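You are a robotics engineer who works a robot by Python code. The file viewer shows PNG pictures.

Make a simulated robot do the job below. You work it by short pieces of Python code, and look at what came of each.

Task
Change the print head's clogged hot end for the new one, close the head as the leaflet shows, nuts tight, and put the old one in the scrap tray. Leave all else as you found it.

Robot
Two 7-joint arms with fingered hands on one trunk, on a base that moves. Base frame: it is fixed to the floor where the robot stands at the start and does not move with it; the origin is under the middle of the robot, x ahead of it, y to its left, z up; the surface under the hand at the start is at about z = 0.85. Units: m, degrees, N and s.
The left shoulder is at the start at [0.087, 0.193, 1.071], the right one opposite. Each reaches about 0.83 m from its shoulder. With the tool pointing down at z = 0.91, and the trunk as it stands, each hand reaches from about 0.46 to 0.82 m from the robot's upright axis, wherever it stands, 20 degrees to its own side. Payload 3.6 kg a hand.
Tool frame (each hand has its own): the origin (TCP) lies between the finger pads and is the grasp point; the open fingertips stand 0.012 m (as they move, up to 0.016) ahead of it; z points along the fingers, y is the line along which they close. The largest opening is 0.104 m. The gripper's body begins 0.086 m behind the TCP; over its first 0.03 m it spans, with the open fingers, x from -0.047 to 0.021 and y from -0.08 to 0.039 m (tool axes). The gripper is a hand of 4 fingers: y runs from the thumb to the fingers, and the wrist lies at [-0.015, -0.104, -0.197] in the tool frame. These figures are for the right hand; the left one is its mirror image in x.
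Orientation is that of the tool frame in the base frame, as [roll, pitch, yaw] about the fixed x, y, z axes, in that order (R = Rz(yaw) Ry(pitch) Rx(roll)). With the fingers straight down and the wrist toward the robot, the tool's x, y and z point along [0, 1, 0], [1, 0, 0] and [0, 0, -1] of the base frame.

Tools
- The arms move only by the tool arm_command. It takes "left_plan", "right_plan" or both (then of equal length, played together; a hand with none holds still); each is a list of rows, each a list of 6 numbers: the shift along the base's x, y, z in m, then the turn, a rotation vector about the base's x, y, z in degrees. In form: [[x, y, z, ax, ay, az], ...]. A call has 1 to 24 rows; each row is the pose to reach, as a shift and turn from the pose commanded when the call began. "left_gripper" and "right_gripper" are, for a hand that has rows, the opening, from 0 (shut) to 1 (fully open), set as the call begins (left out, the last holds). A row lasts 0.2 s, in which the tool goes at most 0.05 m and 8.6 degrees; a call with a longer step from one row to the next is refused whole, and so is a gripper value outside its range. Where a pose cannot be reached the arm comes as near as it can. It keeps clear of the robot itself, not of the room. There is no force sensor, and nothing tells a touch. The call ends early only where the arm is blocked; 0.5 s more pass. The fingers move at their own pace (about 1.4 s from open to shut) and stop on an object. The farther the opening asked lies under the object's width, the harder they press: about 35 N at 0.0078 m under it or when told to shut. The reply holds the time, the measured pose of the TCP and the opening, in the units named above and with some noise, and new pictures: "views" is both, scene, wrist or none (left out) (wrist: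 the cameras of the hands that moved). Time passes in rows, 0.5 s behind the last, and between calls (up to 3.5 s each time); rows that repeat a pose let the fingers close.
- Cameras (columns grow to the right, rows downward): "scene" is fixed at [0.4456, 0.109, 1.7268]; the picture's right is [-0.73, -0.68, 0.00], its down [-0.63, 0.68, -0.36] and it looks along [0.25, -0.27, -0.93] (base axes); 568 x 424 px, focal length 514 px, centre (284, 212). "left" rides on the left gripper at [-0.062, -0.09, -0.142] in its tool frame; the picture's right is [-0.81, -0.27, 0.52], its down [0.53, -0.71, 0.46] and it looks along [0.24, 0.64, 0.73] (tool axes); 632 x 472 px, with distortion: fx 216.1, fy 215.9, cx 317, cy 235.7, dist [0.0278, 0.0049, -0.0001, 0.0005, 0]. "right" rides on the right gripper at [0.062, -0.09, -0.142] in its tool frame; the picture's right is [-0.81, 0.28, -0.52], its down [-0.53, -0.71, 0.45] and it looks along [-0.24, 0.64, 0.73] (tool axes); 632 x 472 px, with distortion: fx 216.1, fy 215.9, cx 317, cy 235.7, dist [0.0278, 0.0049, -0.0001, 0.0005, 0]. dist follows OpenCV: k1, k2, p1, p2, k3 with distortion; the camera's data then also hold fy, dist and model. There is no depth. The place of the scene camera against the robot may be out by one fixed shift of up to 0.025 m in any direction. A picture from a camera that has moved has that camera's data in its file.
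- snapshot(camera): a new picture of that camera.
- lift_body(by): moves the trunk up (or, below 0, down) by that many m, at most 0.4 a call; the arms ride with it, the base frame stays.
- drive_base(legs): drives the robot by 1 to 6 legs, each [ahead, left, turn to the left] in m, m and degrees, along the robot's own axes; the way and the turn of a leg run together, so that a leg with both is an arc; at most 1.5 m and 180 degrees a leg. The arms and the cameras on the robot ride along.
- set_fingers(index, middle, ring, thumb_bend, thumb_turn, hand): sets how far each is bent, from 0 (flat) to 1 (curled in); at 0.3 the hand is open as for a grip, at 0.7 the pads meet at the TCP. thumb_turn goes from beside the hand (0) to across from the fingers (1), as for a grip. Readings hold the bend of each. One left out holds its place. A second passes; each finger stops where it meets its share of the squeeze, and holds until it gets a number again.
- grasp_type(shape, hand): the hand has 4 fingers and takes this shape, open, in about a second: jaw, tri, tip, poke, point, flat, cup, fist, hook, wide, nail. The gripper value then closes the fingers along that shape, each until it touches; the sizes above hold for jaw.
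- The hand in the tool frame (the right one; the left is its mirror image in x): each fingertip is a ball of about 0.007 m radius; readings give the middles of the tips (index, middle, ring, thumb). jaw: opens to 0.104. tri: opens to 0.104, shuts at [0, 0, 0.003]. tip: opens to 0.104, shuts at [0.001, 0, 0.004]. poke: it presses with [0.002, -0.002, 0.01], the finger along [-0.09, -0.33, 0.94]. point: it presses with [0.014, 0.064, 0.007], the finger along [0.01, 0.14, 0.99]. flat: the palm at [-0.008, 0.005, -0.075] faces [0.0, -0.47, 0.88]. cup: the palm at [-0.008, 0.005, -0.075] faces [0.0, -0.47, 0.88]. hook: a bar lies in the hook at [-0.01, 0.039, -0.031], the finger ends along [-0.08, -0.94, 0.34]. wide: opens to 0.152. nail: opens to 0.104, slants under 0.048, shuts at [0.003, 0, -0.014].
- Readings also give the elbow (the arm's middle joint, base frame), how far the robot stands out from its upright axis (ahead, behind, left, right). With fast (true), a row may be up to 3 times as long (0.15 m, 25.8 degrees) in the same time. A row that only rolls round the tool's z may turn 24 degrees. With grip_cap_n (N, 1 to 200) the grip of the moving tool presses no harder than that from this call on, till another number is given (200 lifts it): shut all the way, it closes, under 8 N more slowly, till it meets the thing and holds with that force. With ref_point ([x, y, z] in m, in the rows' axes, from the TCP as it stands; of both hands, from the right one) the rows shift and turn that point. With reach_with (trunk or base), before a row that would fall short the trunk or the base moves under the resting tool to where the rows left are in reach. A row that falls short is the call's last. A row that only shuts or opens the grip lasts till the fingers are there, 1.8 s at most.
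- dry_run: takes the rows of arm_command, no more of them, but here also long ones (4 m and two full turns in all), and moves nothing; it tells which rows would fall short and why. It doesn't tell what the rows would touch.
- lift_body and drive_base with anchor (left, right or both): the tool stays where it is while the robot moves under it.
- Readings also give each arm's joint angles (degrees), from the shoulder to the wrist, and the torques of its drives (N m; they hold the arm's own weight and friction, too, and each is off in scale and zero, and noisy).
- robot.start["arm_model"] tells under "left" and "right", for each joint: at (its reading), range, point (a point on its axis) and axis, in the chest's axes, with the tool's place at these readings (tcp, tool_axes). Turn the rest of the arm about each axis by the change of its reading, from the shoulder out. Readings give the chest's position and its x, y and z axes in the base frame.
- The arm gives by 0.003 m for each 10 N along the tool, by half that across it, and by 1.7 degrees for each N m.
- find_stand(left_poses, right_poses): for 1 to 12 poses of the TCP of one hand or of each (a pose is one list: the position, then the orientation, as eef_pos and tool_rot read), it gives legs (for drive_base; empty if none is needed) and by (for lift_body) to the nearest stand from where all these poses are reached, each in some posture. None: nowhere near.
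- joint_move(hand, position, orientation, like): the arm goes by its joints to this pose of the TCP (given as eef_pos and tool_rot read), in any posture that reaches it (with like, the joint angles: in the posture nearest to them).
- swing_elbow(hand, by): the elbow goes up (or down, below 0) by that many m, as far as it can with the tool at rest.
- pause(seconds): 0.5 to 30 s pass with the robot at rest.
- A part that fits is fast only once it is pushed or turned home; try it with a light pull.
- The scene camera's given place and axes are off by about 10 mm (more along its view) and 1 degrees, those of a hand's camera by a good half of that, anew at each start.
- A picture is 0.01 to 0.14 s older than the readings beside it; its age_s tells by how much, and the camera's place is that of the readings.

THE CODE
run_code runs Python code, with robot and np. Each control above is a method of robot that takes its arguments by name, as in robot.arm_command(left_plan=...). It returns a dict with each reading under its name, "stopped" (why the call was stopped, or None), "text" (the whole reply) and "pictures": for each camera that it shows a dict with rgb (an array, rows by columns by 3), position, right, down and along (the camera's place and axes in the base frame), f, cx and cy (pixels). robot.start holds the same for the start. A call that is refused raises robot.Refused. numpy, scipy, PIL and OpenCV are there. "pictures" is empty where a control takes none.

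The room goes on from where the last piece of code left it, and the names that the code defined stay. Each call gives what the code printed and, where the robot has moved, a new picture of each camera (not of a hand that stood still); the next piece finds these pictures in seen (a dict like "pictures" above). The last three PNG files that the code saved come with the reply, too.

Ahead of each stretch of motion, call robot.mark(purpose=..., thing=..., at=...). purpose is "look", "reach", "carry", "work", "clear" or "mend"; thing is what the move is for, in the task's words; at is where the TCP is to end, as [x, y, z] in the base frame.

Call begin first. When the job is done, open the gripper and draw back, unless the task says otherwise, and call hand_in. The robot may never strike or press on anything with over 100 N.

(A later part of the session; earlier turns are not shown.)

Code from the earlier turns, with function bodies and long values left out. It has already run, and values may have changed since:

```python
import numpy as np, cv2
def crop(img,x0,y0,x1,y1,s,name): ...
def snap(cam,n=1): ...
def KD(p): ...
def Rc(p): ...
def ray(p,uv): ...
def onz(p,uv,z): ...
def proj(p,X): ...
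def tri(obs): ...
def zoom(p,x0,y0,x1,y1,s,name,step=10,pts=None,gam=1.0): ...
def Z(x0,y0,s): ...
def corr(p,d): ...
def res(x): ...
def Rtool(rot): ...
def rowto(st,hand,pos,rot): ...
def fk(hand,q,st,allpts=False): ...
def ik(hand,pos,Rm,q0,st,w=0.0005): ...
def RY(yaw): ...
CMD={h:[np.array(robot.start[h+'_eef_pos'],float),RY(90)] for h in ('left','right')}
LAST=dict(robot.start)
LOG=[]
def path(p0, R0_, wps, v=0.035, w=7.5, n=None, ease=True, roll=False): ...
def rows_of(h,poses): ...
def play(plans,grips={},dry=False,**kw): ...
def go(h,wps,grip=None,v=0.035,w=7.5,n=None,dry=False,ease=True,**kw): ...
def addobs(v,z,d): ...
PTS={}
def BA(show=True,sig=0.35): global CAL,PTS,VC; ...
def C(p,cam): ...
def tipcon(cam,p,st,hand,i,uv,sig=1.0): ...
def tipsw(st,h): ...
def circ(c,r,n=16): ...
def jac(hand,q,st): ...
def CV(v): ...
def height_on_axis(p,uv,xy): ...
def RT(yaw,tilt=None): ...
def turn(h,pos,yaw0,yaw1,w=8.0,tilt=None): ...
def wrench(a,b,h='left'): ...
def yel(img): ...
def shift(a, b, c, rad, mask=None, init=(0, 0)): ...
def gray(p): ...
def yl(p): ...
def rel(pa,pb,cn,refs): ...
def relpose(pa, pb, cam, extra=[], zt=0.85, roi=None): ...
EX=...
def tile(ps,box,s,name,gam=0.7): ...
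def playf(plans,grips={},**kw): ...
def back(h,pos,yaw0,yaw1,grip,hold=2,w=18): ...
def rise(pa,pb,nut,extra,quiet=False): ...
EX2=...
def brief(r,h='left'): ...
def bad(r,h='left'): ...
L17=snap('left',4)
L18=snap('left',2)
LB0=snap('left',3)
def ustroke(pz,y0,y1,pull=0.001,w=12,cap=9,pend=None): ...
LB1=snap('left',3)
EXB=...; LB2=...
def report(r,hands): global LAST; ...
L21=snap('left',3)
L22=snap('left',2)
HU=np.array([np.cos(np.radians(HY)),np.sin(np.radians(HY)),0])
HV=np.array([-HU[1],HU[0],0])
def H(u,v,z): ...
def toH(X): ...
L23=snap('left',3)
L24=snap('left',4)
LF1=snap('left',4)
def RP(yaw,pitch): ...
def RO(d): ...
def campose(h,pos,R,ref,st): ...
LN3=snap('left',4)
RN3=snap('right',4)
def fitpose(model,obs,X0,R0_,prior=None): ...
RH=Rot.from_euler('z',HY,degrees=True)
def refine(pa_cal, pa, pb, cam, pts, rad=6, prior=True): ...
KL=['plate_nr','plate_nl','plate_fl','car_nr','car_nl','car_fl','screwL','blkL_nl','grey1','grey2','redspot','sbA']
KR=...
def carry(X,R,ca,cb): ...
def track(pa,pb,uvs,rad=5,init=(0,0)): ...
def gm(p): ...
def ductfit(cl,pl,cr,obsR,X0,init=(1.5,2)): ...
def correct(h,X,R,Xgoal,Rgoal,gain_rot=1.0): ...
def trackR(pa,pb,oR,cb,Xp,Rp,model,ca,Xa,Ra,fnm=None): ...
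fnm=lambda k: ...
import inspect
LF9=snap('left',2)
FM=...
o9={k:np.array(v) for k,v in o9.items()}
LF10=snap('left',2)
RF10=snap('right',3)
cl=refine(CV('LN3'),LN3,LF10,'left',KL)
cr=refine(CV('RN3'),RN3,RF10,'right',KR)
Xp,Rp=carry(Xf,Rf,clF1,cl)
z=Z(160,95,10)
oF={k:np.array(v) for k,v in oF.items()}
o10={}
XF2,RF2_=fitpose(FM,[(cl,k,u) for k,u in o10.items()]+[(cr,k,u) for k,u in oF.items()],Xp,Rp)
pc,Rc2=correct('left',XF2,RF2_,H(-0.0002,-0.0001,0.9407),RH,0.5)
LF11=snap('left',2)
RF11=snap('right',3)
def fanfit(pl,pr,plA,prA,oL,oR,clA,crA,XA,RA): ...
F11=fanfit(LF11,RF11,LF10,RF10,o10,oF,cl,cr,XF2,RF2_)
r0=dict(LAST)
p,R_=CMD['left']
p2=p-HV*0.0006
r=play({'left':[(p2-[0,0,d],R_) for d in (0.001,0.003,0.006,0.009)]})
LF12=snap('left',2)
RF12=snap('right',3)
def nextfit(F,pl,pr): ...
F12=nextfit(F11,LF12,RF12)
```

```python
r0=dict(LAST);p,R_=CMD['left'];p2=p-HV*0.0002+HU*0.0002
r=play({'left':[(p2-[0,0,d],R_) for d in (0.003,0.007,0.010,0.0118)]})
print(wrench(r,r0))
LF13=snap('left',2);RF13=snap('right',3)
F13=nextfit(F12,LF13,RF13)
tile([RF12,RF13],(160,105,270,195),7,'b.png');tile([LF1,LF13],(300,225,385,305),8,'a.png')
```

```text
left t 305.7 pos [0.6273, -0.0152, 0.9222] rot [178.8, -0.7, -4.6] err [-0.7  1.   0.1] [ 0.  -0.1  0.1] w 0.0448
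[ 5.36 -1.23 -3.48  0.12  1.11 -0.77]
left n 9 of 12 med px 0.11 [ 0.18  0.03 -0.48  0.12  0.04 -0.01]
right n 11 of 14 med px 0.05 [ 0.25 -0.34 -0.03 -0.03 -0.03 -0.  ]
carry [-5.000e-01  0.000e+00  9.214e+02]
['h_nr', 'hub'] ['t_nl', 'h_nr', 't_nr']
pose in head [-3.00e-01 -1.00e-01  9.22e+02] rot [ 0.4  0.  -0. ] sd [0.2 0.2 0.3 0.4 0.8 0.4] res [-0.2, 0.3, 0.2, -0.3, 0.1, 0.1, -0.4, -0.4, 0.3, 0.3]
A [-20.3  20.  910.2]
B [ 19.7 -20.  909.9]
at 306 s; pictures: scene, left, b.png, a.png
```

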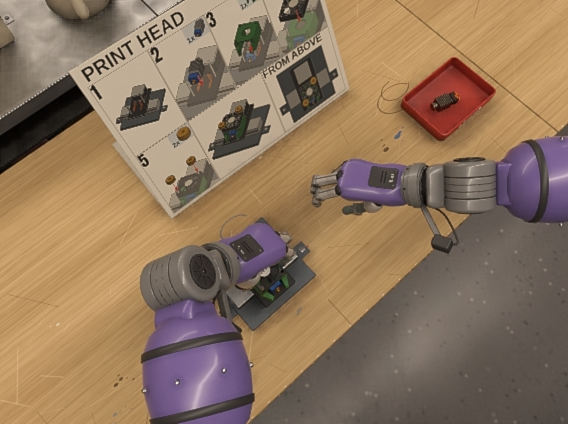

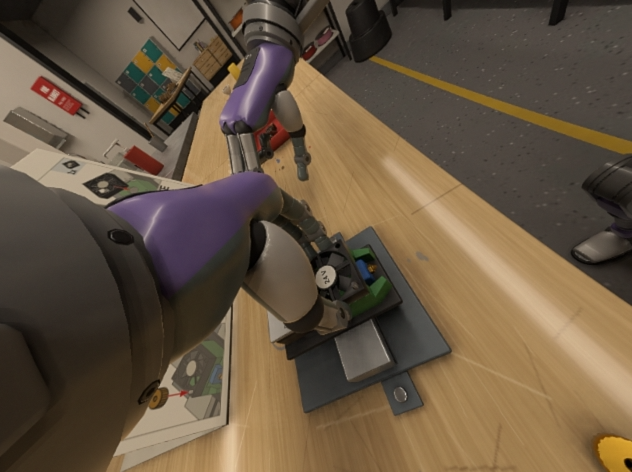

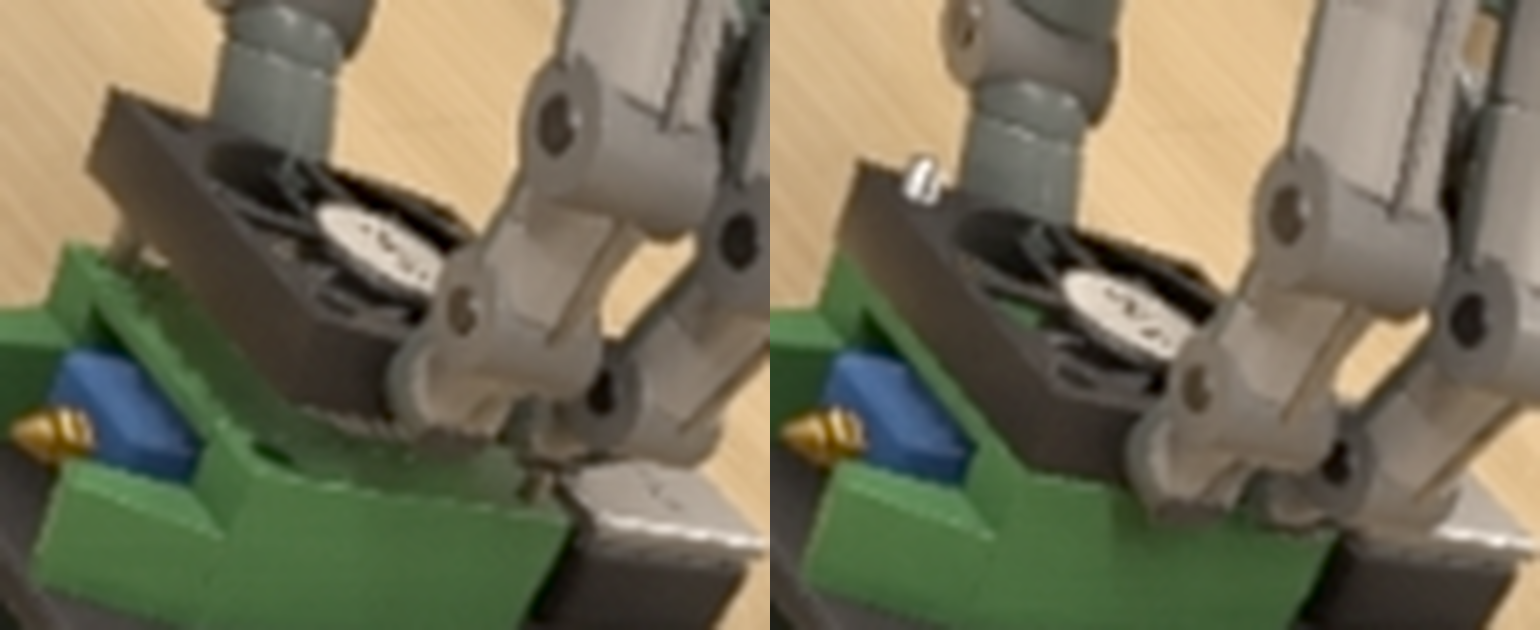

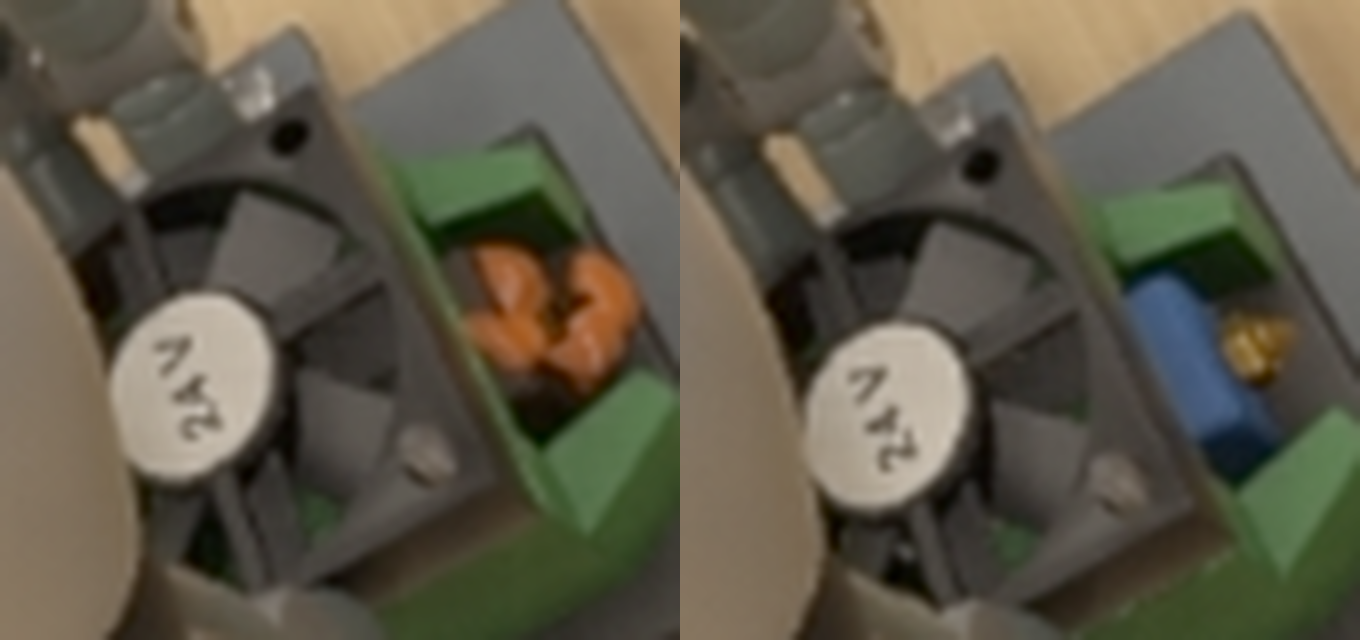

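```python
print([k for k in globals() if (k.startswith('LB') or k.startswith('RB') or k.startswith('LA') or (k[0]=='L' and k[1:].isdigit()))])
for i,(c,r) in enumerate(LOG):
    p,R_=c['left'];e=R_.as_euler('xyz',degrees=True)
    if i<130: print(i,np.round(p,4).tolist(),np.round(e,1).tolist(),r.get('left_eef_pos'),r.get('left_gripper_width',r.get('left_gripper')),r.get('time',r.get('t')))
print(LOG[-1][1].keys())
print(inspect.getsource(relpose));print(EX,EX2,EXB)
```

```text
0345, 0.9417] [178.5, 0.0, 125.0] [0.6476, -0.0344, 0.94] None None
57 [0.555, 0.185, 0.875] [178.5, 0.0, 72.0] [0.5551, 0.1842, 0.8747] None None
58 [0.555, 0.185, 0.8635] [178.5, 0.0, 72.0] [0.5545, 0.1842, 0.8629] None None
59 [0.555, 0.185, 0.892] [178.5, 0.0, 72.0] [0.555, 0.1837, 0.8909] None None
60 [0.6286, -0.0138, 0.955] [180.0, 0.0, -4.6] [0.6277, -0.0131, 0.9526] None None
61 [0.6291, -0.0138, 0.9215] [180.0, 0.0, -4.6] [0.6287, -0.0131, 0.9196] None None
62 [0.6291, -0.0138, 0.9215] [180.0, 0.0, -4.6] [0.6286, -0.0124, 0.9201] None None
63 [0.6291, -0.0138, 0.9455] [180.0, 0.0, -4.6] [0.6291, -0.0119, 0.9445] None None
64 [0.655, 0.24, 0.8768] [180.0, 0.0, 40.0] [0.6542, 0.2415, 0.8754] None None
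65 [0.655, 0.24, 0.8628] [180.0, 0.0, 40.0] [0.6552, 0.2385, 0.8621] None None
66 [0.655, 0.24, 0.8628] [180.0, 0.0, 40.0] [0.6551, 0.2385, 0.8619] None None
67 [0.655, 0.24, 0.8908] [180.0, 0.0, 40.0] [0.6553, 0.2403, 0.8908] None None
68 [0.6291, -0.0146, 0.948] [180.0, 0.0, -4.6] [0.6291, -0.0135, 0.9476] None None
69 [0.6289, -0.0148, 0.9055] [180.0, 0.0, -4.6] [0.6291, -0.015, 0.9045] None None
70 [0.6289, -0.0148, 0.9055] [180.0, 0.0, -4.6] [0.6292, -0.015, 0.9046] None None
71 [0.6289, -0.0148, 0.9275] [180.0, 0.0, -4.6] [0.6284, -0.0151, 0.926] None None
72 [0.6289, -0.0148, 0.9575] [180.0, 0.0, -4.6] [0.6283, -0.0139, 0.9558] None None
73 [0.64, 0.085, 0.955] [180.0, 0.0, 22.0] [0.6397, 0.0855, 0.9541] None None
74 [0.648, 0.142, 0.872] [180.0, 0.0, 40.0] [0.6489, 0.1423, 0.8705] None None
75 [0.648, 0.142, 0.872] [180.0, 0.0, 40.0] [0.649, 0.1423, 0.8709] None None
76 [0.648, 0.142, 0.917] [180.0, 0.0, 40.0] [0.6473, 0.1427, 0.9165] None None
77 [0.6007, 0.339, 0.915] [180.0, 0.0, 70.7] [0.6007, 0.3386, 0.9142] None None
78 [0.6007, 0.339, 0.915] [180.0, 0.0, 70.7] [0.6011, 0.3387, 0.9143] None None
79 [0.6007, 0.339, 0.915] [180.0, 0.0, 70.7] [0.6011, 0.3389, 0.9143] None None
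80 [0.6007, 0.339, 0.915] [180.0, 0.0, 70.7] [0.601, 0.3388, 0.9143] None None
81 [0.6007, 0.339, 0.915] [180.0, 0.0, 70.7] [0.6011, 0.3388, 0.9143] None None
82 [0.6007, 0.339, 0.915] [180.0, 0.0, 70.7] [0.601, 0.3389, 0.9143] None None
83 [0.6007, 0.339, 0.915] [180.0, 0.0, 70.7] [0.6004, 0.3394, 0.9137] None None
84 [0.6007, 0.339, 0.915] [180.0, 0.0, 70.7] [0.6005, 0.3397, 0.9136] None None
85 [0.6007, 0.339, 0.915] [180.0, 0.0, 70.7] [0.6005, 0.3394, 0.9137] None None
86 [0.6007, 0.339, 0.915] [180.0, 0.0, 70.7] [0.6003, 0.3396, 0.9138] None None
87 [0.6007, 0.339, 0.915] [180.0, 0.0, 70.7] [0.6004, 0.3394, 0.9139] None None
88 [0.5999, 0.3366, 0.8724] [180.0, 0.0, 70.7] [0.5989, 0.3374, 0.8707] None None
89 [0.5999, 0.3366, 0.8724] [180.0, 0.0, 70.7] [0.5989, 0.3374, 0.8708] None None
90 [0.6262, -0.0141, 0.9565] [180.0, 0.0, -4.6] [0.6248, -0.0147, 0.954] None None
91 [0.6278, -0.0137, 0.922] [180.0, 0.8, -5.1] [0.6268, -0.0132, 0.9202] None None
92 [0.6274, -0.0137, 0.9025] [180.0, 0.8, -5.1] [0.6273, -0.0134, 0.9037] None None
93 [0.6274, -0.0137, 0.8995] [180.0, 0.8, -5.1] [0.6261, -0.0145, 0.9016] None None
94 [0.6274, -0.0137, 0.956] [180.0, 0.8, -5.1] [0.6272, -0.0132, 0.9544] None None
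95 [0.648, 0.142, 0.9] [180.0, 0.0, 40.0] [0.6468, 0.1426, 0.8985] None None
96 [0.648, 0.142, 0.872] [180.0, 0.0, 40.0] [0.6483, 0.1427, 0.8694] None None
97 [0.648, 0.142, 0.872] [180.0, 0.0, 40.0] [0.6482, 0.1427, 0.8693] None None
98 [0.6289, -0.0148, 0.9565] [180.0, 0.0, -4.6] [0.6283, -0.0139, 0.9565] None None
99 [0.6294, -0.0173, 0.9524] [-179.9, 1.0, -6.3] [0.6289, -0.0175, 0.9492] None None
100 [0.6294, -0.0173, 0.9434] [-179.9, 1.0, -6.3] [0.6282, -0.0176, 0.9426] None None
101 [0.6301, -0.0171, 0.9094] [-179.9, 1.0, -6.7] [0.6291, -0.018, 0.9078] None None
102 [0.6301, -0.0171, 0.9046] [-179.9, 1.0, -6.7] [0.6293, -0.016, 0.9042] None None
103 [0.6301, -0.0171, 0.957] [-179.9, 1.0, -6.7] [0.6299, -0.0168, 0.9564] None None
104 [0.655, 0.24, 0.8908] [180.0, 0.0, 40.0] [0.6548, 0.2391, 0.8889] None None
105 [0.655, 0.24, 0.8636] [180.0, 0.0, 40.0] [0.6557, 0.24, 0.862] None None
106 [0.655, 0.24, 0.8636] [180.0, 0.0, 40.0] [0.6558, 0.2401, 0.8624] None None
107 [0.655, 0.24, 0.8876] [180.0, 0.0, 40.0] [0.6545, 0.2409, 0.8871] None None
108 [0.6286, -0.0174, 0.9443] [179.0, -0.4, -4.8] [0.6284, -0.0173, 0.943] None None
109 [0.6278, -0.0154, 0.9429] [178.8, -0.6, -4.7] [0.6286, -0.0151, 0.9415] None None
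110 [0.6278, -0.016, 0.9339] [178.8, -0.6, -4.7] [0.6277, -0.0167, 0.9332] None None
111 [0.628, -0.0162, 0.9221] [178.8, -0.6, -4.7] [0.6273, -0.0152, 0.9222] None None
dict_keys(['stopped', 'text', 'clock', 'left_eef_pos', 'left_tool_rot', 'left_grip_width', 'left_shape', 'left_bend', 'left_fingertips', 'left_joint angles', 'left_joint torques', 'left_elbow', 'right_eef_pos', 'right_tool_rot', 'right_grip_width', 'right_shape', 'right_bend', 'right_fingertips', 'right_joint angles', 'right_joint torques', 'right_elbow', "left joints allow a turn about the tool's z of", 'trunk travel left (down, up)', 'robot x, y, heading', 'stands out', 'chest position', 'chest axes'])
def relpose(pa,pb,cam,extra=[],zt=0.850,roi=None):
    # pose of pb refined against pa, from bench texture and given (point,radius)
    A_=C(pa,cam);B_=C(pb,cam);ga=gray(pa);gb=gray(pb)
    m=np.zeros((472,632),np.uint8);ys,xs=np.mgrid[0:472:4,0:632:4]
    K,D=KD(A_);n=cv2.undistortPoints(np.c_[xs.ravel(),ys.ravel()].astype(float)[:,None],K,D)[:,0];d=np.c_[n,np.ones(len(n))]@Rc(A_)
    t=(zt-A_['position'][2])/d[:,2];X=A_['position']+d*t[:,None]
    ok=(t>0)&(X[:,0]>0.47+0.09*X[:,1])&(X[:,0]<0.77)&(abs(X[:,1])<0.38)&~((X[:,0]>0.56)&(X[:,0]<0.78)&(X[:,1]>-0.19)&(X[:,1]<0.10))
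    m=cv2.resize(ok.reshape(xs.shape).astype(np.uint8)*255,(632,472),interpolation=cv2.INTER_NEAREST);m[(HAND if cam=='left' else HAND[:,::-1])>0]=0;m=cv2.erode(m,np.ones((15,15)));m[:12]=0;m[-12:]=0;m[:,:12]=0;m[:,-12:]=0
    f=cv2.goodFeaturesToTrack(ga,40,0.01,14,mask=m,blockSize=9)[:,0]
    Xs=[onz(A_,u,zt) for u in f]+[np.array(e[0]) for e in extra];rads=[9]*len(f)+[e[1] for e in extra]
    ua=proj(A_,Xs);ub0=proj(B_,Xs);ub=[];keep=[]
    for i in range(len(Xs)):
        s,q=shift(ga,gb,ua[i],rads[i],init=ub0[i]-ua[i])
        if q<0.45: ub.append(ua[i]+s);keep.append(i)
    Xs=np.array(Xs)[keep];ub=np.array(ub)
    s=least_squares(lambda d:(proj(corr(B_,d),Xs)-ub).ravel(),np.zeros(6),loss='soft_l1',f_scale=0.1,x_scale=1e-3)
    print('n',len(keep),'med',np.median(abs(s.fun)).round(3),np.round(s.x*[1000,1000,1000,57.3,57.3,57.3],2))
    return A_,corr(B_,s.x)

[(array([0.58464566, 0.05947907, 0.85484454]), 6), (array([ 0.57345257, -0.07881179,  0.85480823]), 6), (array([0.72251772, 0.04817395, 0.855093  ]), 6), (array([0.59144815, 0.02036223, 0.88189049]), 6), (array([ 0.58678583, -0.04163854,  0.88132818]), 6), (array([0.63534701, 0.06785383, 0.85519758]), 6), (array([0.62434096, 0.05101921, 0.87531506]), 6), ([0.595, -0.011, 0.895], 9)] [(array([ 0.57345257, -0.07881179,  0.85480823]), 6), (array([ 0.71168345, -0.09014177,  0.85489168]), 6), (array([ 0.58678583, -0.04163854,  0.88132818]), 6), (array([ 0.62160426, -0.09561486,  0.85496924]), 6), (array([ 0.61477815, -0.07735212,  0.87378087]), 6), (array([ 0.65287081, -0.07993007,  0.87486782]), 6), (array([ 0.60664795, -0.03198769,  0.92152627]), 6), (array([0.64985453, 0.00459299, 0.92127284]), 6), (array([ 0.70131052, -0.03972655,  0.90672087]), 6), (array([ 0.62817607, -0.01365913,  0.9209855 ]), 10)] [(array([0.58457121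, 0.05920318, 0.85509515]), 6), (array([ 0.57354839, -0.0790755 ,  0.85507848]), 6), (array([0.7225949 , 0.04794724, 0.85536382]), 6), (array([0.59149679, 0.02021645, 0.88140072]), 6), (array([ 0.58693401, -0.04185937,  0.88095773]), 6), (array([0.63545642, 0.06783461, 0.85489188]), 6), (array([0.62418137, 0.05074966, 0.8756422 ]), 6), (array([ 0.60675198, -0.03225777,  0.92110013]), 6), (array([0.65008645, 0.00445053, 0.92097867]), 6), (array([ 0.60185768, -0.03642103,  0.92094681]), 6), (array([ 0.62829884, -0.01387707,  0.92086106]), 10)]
at 306 s; pictures: none, as the robot has not moved
```

```python
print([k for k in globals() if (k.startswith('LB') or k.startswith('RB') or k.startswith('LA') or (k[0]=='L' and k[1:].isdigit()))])
for i,(c,r) in enumerate(LOG[:60]):
    p,R_=c['left'];e=R_.as_euler('xyz',degrees=True)
    print(i,np.round(p,4).tolist(),np.round(e[[0,2]],1).tolist(),np.round((np.array(r['left_eef_pos'])-p)*1000,1).tolist(),r['left_grip_width'])
```

```text
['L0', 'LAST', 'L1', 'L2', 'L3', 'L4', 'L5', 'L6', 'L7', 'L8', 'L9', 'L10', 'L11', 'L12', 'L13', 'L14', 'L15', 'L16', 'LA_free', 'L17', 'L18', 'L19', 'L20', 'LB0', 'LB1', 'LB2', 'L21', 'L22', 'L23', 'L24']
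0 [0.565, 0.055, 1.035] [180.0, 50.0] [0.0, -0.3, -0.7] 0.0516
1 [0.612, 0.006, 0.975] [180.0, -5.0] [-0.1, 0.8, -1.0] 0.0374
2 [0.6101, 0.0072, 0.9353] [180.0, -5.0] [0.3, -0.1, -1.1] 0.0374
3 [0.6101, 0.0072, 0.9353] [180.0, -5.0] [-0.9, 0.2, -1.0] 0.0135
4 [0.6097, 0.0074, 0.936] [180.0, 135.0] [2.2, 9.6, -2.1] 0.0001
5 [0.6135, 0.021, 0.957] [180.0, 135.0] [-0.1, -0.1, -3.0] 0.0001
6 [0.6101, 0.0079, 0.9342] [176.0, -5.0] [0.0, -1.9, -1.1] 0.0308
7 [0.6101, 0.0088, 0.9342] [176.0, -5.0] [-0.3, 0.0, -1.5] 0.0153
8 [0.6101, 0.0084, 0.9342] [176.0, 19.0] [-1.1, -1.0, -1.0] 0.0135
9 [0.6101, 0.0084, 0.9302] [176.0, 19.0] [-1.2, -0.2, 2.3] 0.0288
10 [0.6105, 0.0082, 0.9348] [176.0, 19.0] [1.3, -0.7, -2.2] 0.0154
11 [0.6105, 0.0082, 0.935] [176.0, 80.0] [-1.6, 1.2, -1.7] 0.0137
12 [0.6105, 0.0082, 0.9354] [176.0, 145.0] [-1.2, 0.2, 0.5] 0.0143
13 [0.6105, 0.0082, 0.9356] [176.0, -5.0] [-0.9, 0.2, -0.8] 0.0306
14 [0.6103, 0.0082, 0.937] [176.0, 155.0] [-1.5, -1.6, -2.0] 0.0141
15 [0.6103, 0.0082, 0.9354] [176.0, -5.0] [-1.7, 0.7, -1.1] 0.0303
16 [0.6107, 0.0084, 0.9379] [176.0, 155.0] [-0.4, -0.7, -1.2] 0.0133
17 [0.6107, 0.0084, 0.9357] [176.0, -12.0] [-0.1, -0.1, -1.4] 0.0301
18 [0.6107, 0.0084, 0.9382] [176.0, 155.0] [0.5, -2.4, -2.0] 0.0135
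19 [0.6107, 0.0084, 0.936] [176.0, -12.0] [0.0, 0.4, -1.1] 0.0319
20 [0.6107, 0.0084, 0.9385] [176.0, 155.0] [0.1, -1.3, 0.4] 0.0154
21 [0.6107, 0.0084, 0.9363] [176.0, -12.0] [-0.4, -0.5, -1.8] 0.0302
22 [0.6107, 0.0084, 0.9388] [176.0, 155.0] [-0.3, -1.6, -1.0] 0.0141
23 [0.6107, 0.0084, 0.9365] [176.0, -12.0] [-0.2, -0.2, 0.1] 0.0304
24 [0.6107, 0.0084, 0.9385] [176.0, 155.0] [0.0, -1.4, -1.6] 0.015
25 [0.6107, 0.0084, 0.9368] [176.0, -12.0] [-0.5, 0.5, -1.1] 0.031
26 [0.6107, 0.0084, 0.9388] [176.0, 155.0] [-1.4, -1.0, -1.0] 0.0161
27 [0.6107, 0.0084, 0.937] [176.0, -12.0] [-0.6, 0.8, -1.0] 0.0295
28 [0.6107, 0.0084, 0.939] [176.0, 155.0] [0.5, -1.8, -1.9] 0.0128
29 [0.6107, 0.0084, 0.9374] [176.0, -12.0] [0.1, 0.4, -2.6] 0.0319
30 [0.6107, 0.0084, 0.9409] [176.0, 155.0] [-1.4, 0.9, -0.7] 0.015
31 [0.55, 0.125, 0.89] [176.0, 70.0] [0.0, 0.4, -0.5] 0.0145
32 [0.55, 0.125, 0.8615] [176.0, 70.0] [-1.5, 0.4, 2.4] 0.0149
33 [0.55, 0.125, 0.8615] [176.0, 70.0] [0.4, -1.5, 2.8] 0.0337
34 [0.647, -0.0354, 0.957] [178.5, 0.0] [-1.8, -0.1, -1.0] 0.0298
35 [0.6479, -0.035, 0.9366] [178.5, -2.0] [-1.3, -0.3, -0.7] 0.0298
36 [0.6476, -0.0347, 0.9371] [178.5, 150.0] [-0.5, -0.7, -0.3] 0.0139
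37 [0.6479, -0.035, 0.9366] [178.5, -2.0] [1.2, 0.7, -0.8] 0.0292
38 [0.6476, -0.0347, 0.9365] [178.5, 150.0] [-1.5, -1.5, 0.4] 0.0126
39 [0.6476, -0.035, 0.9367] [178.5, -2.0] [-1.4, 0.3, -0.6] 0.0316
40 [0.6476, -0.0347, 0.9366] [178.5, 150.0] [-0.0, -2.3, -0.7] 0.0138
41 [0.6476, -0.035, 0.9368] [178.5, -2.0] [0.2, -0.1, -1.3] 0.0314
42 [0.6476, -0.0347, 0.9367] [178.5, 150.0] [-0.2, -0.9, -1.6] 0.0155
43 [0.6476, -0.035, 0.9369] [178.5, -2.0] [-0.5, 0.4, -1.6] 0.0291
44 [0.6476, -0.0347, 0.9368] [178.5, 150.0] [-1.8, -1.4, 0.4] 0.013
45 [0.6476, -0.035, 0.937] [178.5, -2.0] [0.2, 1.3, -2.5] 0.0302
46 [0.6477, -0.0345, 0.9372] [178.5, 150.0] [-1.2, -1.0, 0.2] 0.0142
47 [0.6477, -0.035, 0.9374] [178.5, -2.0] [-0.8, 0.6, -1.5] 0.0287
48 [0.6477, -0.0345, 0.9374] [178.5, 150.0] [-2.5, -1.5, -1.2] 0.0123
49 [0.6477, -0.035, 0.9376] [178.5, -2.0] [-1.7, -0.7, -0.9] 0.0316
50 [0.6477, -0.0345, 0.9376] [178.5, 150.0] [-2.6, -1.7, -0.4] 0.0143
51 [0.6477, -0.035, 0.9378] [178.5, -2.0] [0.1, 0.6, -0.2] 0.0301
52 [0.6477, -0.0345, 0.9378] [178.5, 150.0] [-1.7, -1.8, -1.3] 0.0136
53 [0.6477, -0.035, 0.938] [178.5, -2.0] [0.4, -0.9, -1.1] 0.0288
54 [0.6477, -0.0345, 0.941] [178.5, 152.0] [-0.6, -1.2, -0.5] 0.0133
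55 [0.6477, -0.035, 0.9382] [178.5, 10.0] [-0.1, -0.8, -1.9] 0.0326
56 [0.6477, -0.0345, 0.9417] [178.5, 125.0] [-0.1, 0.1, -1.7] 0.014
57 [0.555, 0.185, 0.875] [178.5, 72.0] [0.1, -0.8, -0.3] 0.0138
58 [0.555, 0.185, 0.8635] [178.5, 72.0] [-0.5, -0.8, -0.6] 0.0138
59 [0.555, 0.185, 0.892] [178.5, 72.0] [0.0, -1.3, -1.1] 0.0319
at 306 s; pictures: none, as the robot has not moved
```

```python
for k in ['L3','L6','L7','L15','L16','LA_free','L17','L18','L19','L20','LB0','LB1','LB2','L21','L22','L23','L24']:
    p=globals()[k];print(k,np.round(p['position'],4),np.round(p['along'],2))
tile([LB0,LB1,LB2,L21,L22,L23,L24,L17,L18],(285,235,365,315),6,'a.png')
```

```text
L3 [0.5556 0.1042 1.0768] [ 0.19 -0.66 -0.72]
L6 [ 0.5944 -0.0854  1.0963] [ 0.28  0.63 -0.73]
L7 [0.5568 0.115  1.0677] [ 0.18 -0.72 -0.67]
L15 [ 0.6224 -0.1095  1.0711] [ 0.08  0.73 -0.68]
L16 [0.5569 0.1142 1.0705] [ 0.18 -0.71 -0.68]
LA_free [ 0.6238 -0.1081  1.0747] [ 0.07  0.73 -0.68]
L17 [0.4334 0.1021 1.0235] [ 0.74 -0.01 -0.68]
L18 [0.4333 0.1017 0.9984] [ 0.73 -0.01 -0.68]
L19 [0.4353 0.1005 0.9994] [ 0.73 -0.01 -0.68]
L20 [0.5839 0.0602 1.0947] [ 0.24 -0.66 -0.71]
LB0 [0.588  0.0605 1.0752] [ 0.22 -0.67 -0.71]
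LB1 [ 0.6525 -0.1477  1.0768] [ 0.13  0.7  -0.71]
LB2 [0.5886 0.063  1.0752] [ 0.22 -0.67 -0.71]
L21 [0.4455 0.1546 1.0136] [ 0.71  0.03 -0.71]
L22 [0.4466 0.1556 1.001 ] [ 0.71  0.03 -0.71]
L23 [0.4456 0.1566 1.031 ] [ 0.71  0.03 -0.71]
L24 [0.5742 0.082  1.095 ] [ 0.19 -0.66 -0.73]
at 306 s; pictures: a.png
```

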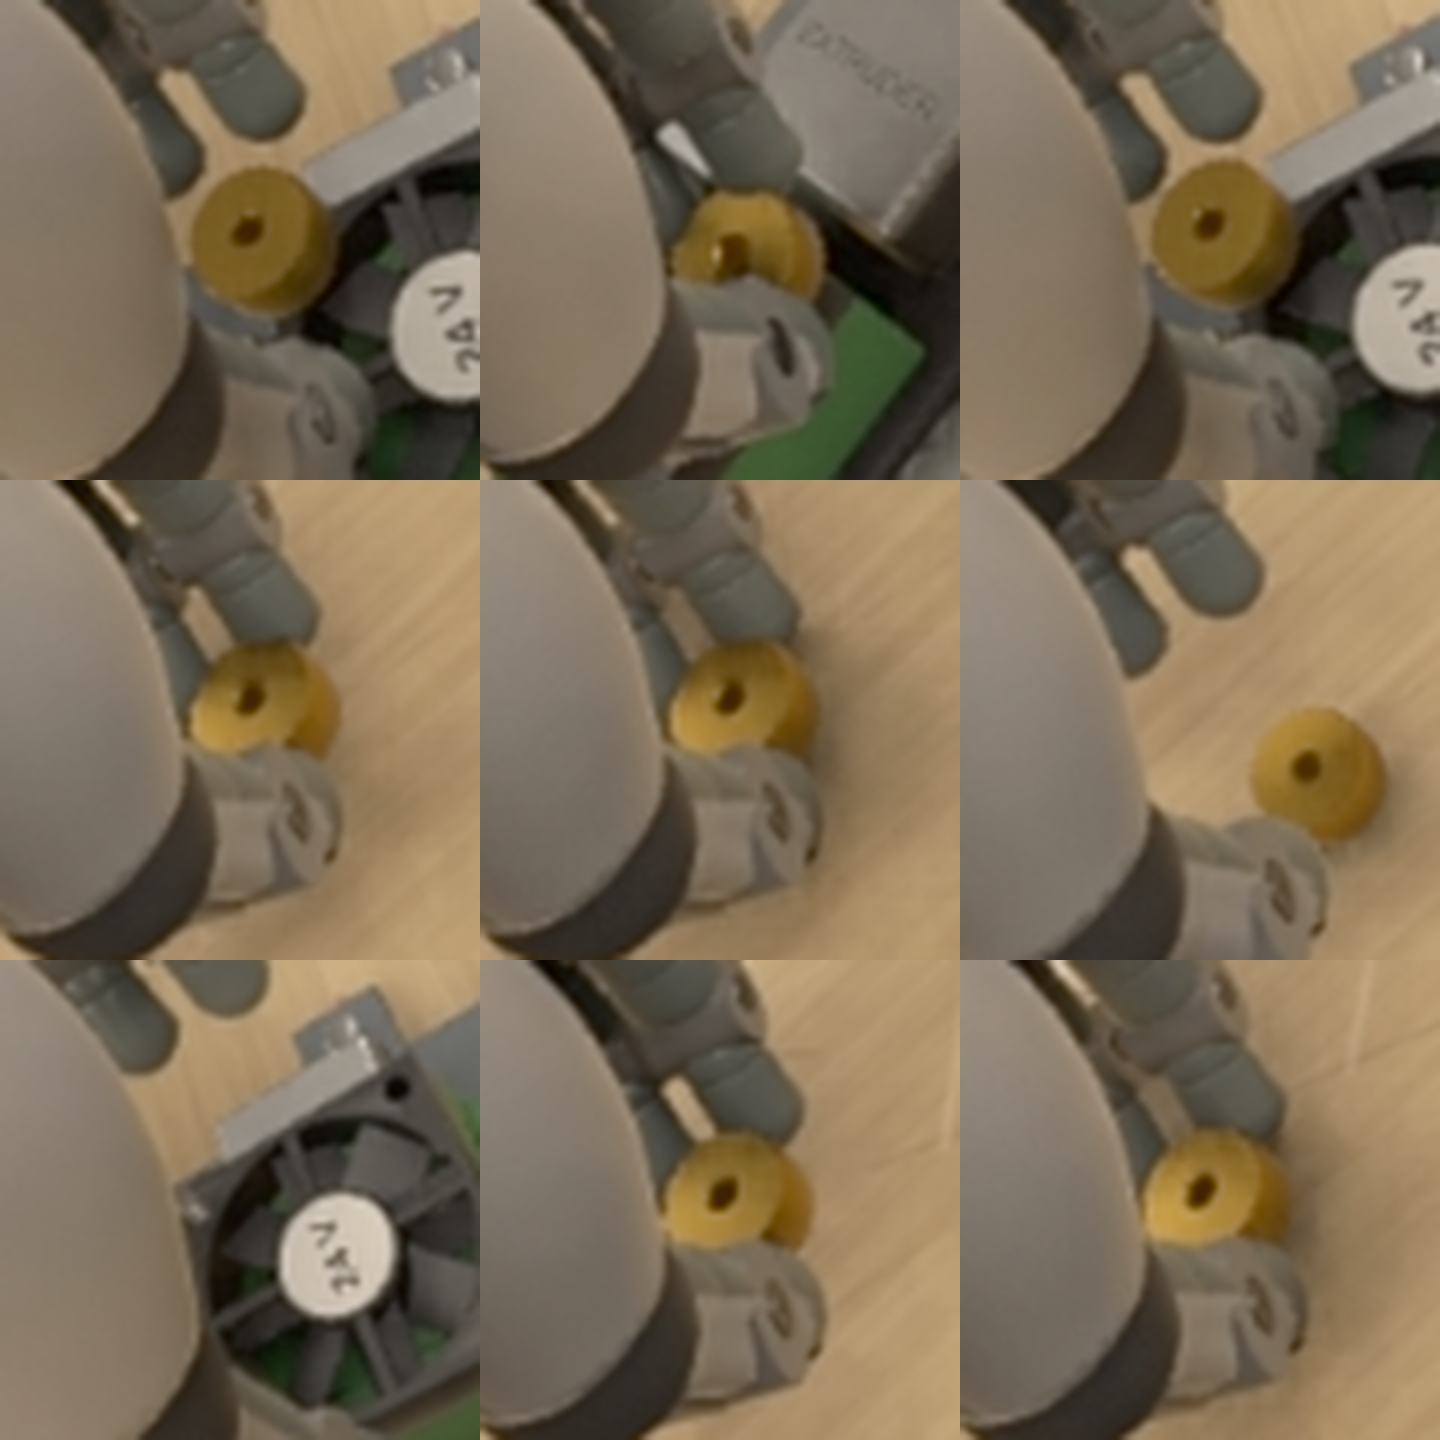

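```python
p,R_=CMD['left']
robot.mark(purpose='clear',thing='fan',at=[float(p[0]),float(p[1]),0.952])
r=play({'left':[(p+[0,0,0.0008],R_),(p+[0,0,0.0013],R_),(p+[0,0,0.002],R_),(p+[0,0,0.012],R_),(np.r_[p[:2],0.952],R_)]},{'left':0.61})
LF14=snap('left',2);RF14=snap('right',4)
pNB=np.array([0.555,0.185,0.8635])
robot.mark(purpose='reach',thing='nut',at=pNB.tolist())
r=go('left',[(np.array([0.60,0.08,0.955]),RT(28)),(pNB+[0.004,-0.015,0.058],RT(64)),(pNB+[0,0,0.0285],RT(72))],grip=0.29,v=0.04,w=8.3)
LN_B0=snap('left',2)
tile([L23,LN_B0],(285,235,385,315),7,'a.png')
zoom(RF14,130,100,290,220,7,'b.png',gam=0.7,pts=proj(F13['cr'],[PTS['stA'],PTS['stB']]))
print(shift(yl(L23),yl(LN_B0),np.array([345,283.5]),12))
```

```text
left t 308.0 pos [0.6284, -0.0155, 0.9502] rot [178.8, -0.6, -4.6] err [ 0.4  0.7 -1.8] [0.  0.  0.1] w 0.0623
left t 310.5 pos [0.5551, 0.1851, 0.8901] rot [178.3, 0.0, 72.1] err [ 0.1  0.1 -1.9] [-0.1 -0.2  0.1] w 0.0299
(array([-0.01789277, -0.72146219]), np.float32(0.2195424))
at 311 s; pictures: scene, left, a.png, b.png
```

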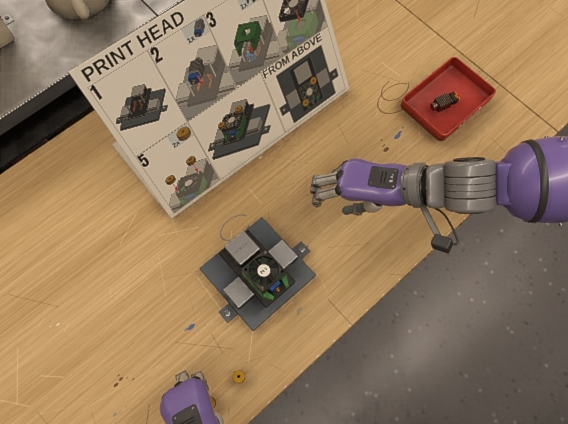

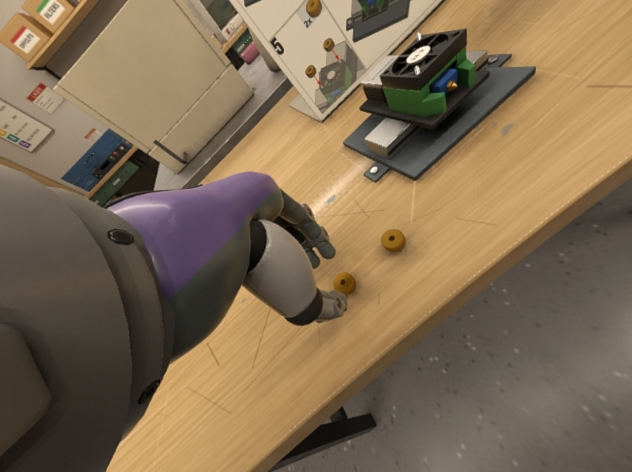

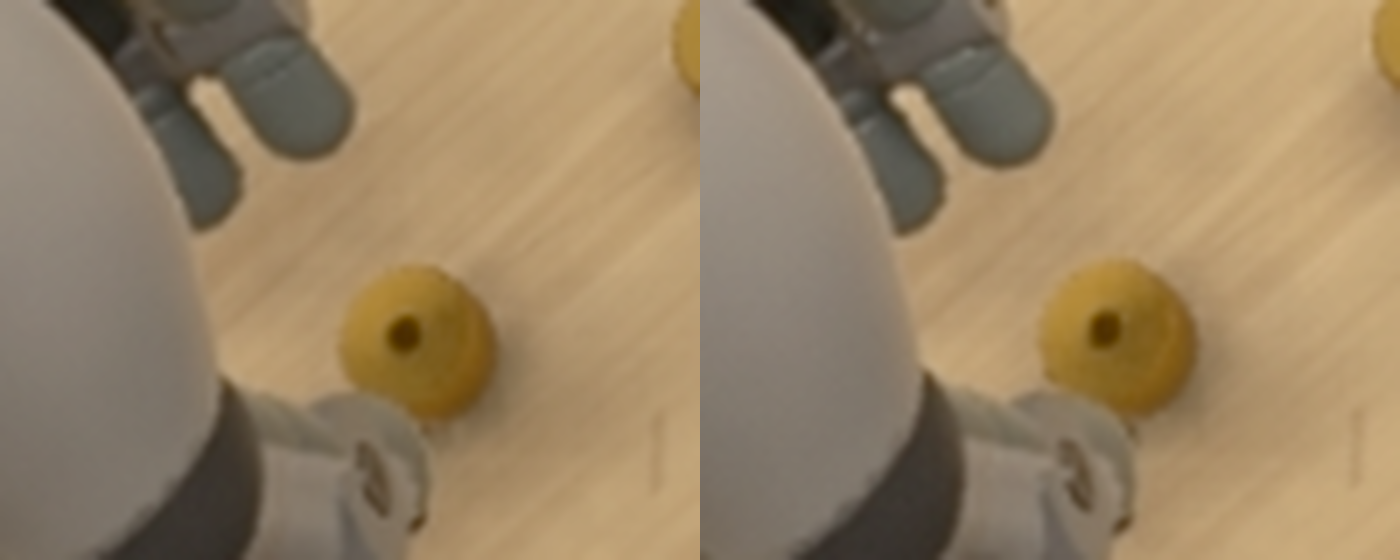

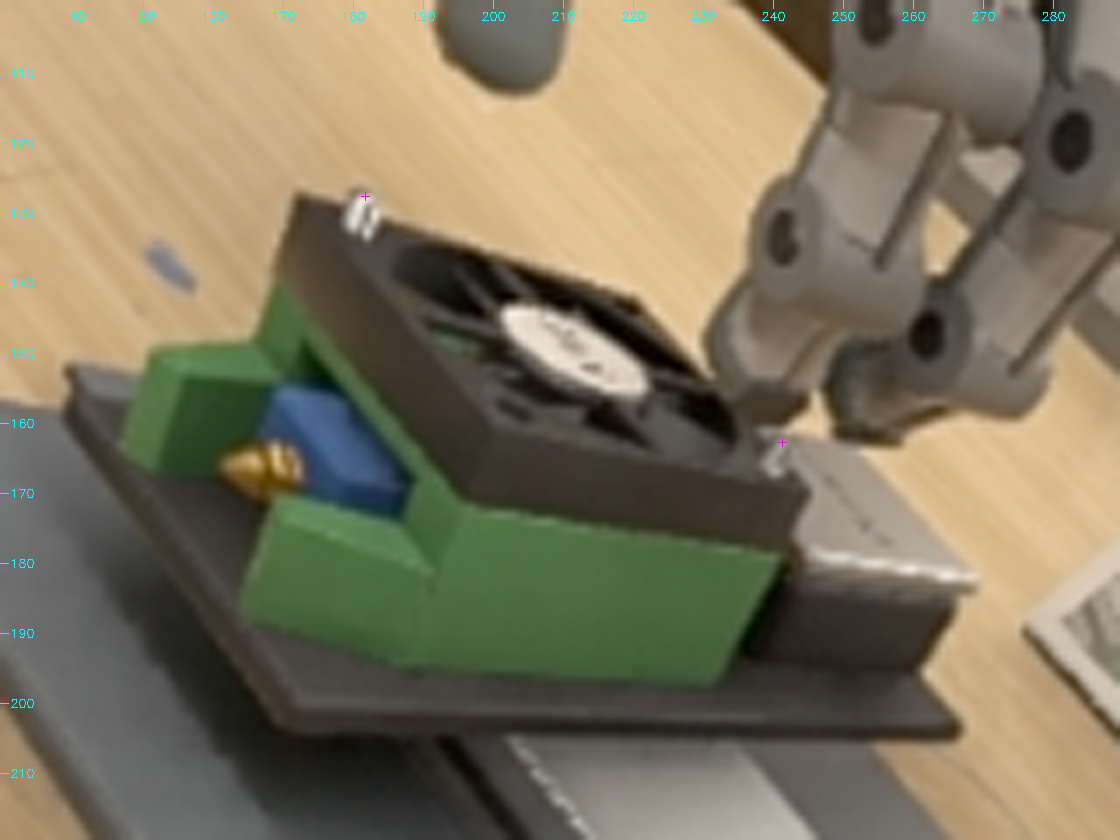

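```python
pg=pNB+[0,0,0.0007]
r=play({'left':[(pg+[0,0,d],RT(72)) for d in (0.018,0.007,0.001,0)]})
LN_B1=snap('left',2)
print(shift(yl(L22),yl(LN_B1),np.array([329,270]),8),shift(gray(L22),gray(LN_B1),np.array([326.5,270.5]),5))
tile([L22,LN_B1],(285,235,365,315),8,'a.png')
```

```text
left t 311.5 pos [0.5555, 0.1848, 0.864] rot [178.3, -0.1, 72.0] err [ 0.5 -0.2 -0.2] [ 0.  -0.2 -0. ] w 0.0299
(array([ 0.95979523, -0.25977367]), np.float32(0.29334557)) (array([1.05192113, 0.18402592]), np.float32(0.4656045))
at 312 s; pictures: scene, left, a.png
```

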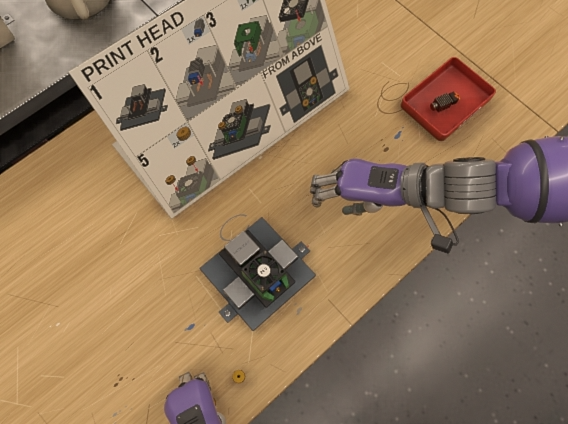

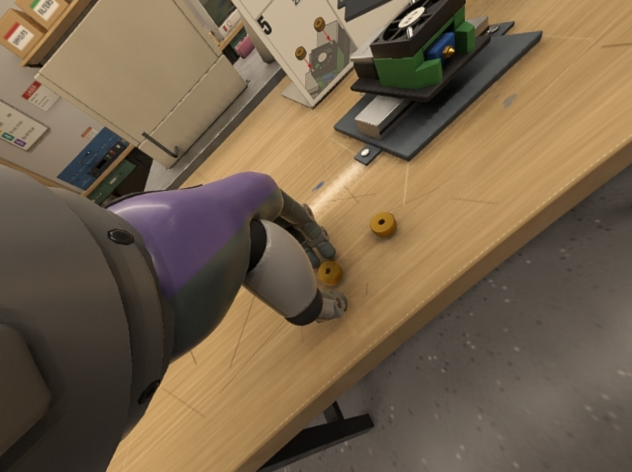

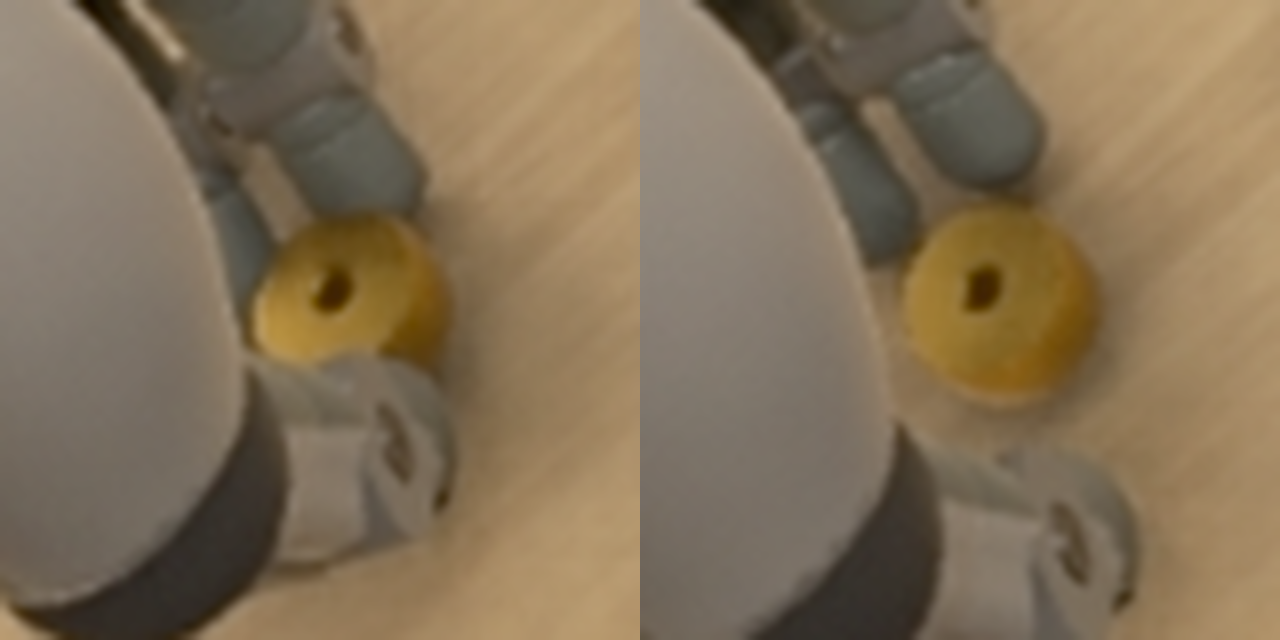

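```python
def cam2tool(X,c,r):
    Rm=Rtool(r['left_tool_rot']);return np.round(Rm.inv().apply(X-np.array(r['left_eef_pos']))*1000,1)
c=C(LN_B1,'left');X=onz(c,np.array([327.4,270.5]),0.8635);print(np.round(X,4),cam2tool(X,c,LAST))
c=C(LB0,'left');X=onz(c,np.array([325.7,273.0]),0.9346);print(np.round(X,4),cam2tool(X,c,LOG[35][1]))
print(LAST['left_fingertips'],LAST['left_eef_pos'],LAST['left_tool_rot'])
print(LOG[58][1]['left_fingertips'],LOG[58][1]['left_eef_pos'])
for i in (36,40,44,48,52,56,57): print(i,LOG[i][1]['left_fingertips'])
```

```text
[0.5549 0.1815 0.8635] [-3.3  0.5  0.5]
[ 0.6468 -0.0378  0.9346] [0.2 2.5 1.4]
[[-0.009, 0.0221, 0.0042], [0.0079, 0.022, 0.0044], [0.0253, -0.0061, -0.0559], [0.0001, -0.023, 0.0038]] [0.5555, 0.1848, 0.864] [178.3, -0.1, 72.0]
[[-0.009, 0.015, 0.0042], [0.009, 0.0124, 0.0031], [0.0254, -0.0048, -0.066], [0.0005, -0.013, 0.0019]] [0.5545, 0.1842, 0.8629]
36 [[-0.0079, 0.0127, 0.003], [0.0091, 0.0113, 0.0025], [0.0249, -0.0042, -0.0649], [0.0004, -0.0155, 0.0024]]
40 [[-0.0074, 0.0108, 0.0027], [0.0086, 0.012, 0.002], [0.0251, -0.0033, -0.0658], [0.0013, -0.0162, 0.0027]]
44 [[-0.0087, 0.0111, 0.0039], [0.009, 0.0121, 0.0028], [0.0246, -0.0043, -0.0659], [0.0012, -0.0163, 0.0034]]
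48 [[-0.008, 0.0117, 0.0031], [0.0094, 0.0111, 0.003], [0.0246, -0.0038, -0.0663], [0.002, -0.016, 0.0033]]
52 [[-0.0082, 0.0106, 0.0036], [0.0093, 0.0121, 0.0027], [0.0254, -0.004, -0.0656], [0.0001, -0.0163, 0.0031]]
56 [[-0.009, 0.015, 0.0042], [0.009, 0.0124, 0.0031], [0.0254, -0.0048, -0.066], [-0.0004, -0.0124, 0.0026]]
57 [[-0.009, 0.015, 0.0042], [0.009, 0.0124, 0.0031], [0.0254, -0.0048, -0.066], [0.0005, -0.013, 0.0019]]
at 312 s; pictures: none, as the robot has not moved
```

```python
pg2=pg+RT(72).apply([-0.0023,0,0])
r=play({'left':[(pg2,RT(72))]})
LN_B2=snap('left',2)
r=play({'left':[(pg2,RT(72))]*3},{'left':0.10},grip_cap_n=8)
LN_B3=snap('left',2);print(r['left_fingertips'])
robot.mark(purpose='carry',thing='nut',at=[0.6477,-0.0348,0.938])
r=play({'left':[(pg2+[0,0,d],RT(72)) for d in (0.004,0.012,0.024)]})
LN_B4=snap('left',3);print(r['left_fingertips'])
tile([LN_B2,LN_B3,LN_B4],(295,245,355,305),10,'a.png')
```

```text
left t 312.0 pos [0.5542, 0.1839, 0.862] rot [178.3, -0.1, 72.0] err [-0.1  1.1 -2.2] [ 0.  -0.2 -0. ] w 0.0299
left t 313.6 pos [0.5542, 0.184, 0.8618] rot [178.3, -0.1, 72.0] err [-0.1  1.2 -2.4] [ 0.  -0.2 -0. ] w 0.0139
[[-0.009, 0.0142, 0.0037], [0.0075, 0.0146, 0.0039], [0.0253, -0.0069, -0.0632], [0.0008, -0.0144, 0.0026]]
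left t 314.7 pos [0.5535, 0.1835, 0.8865] rot [178.3, -0.1, 72.0] err [-0.8  0.7 -1.7] [ 0.  -0.2 -0. ] w 0.0139
[[-0.009, 0.0142, 0.0037], [0.0075, 0.0146, 0.0039], [0.0256, -0.0052, -0.0649], [0.0008, -0.0144, 0.0026]]
at 315 s; pictures: scene, left, a.png
```

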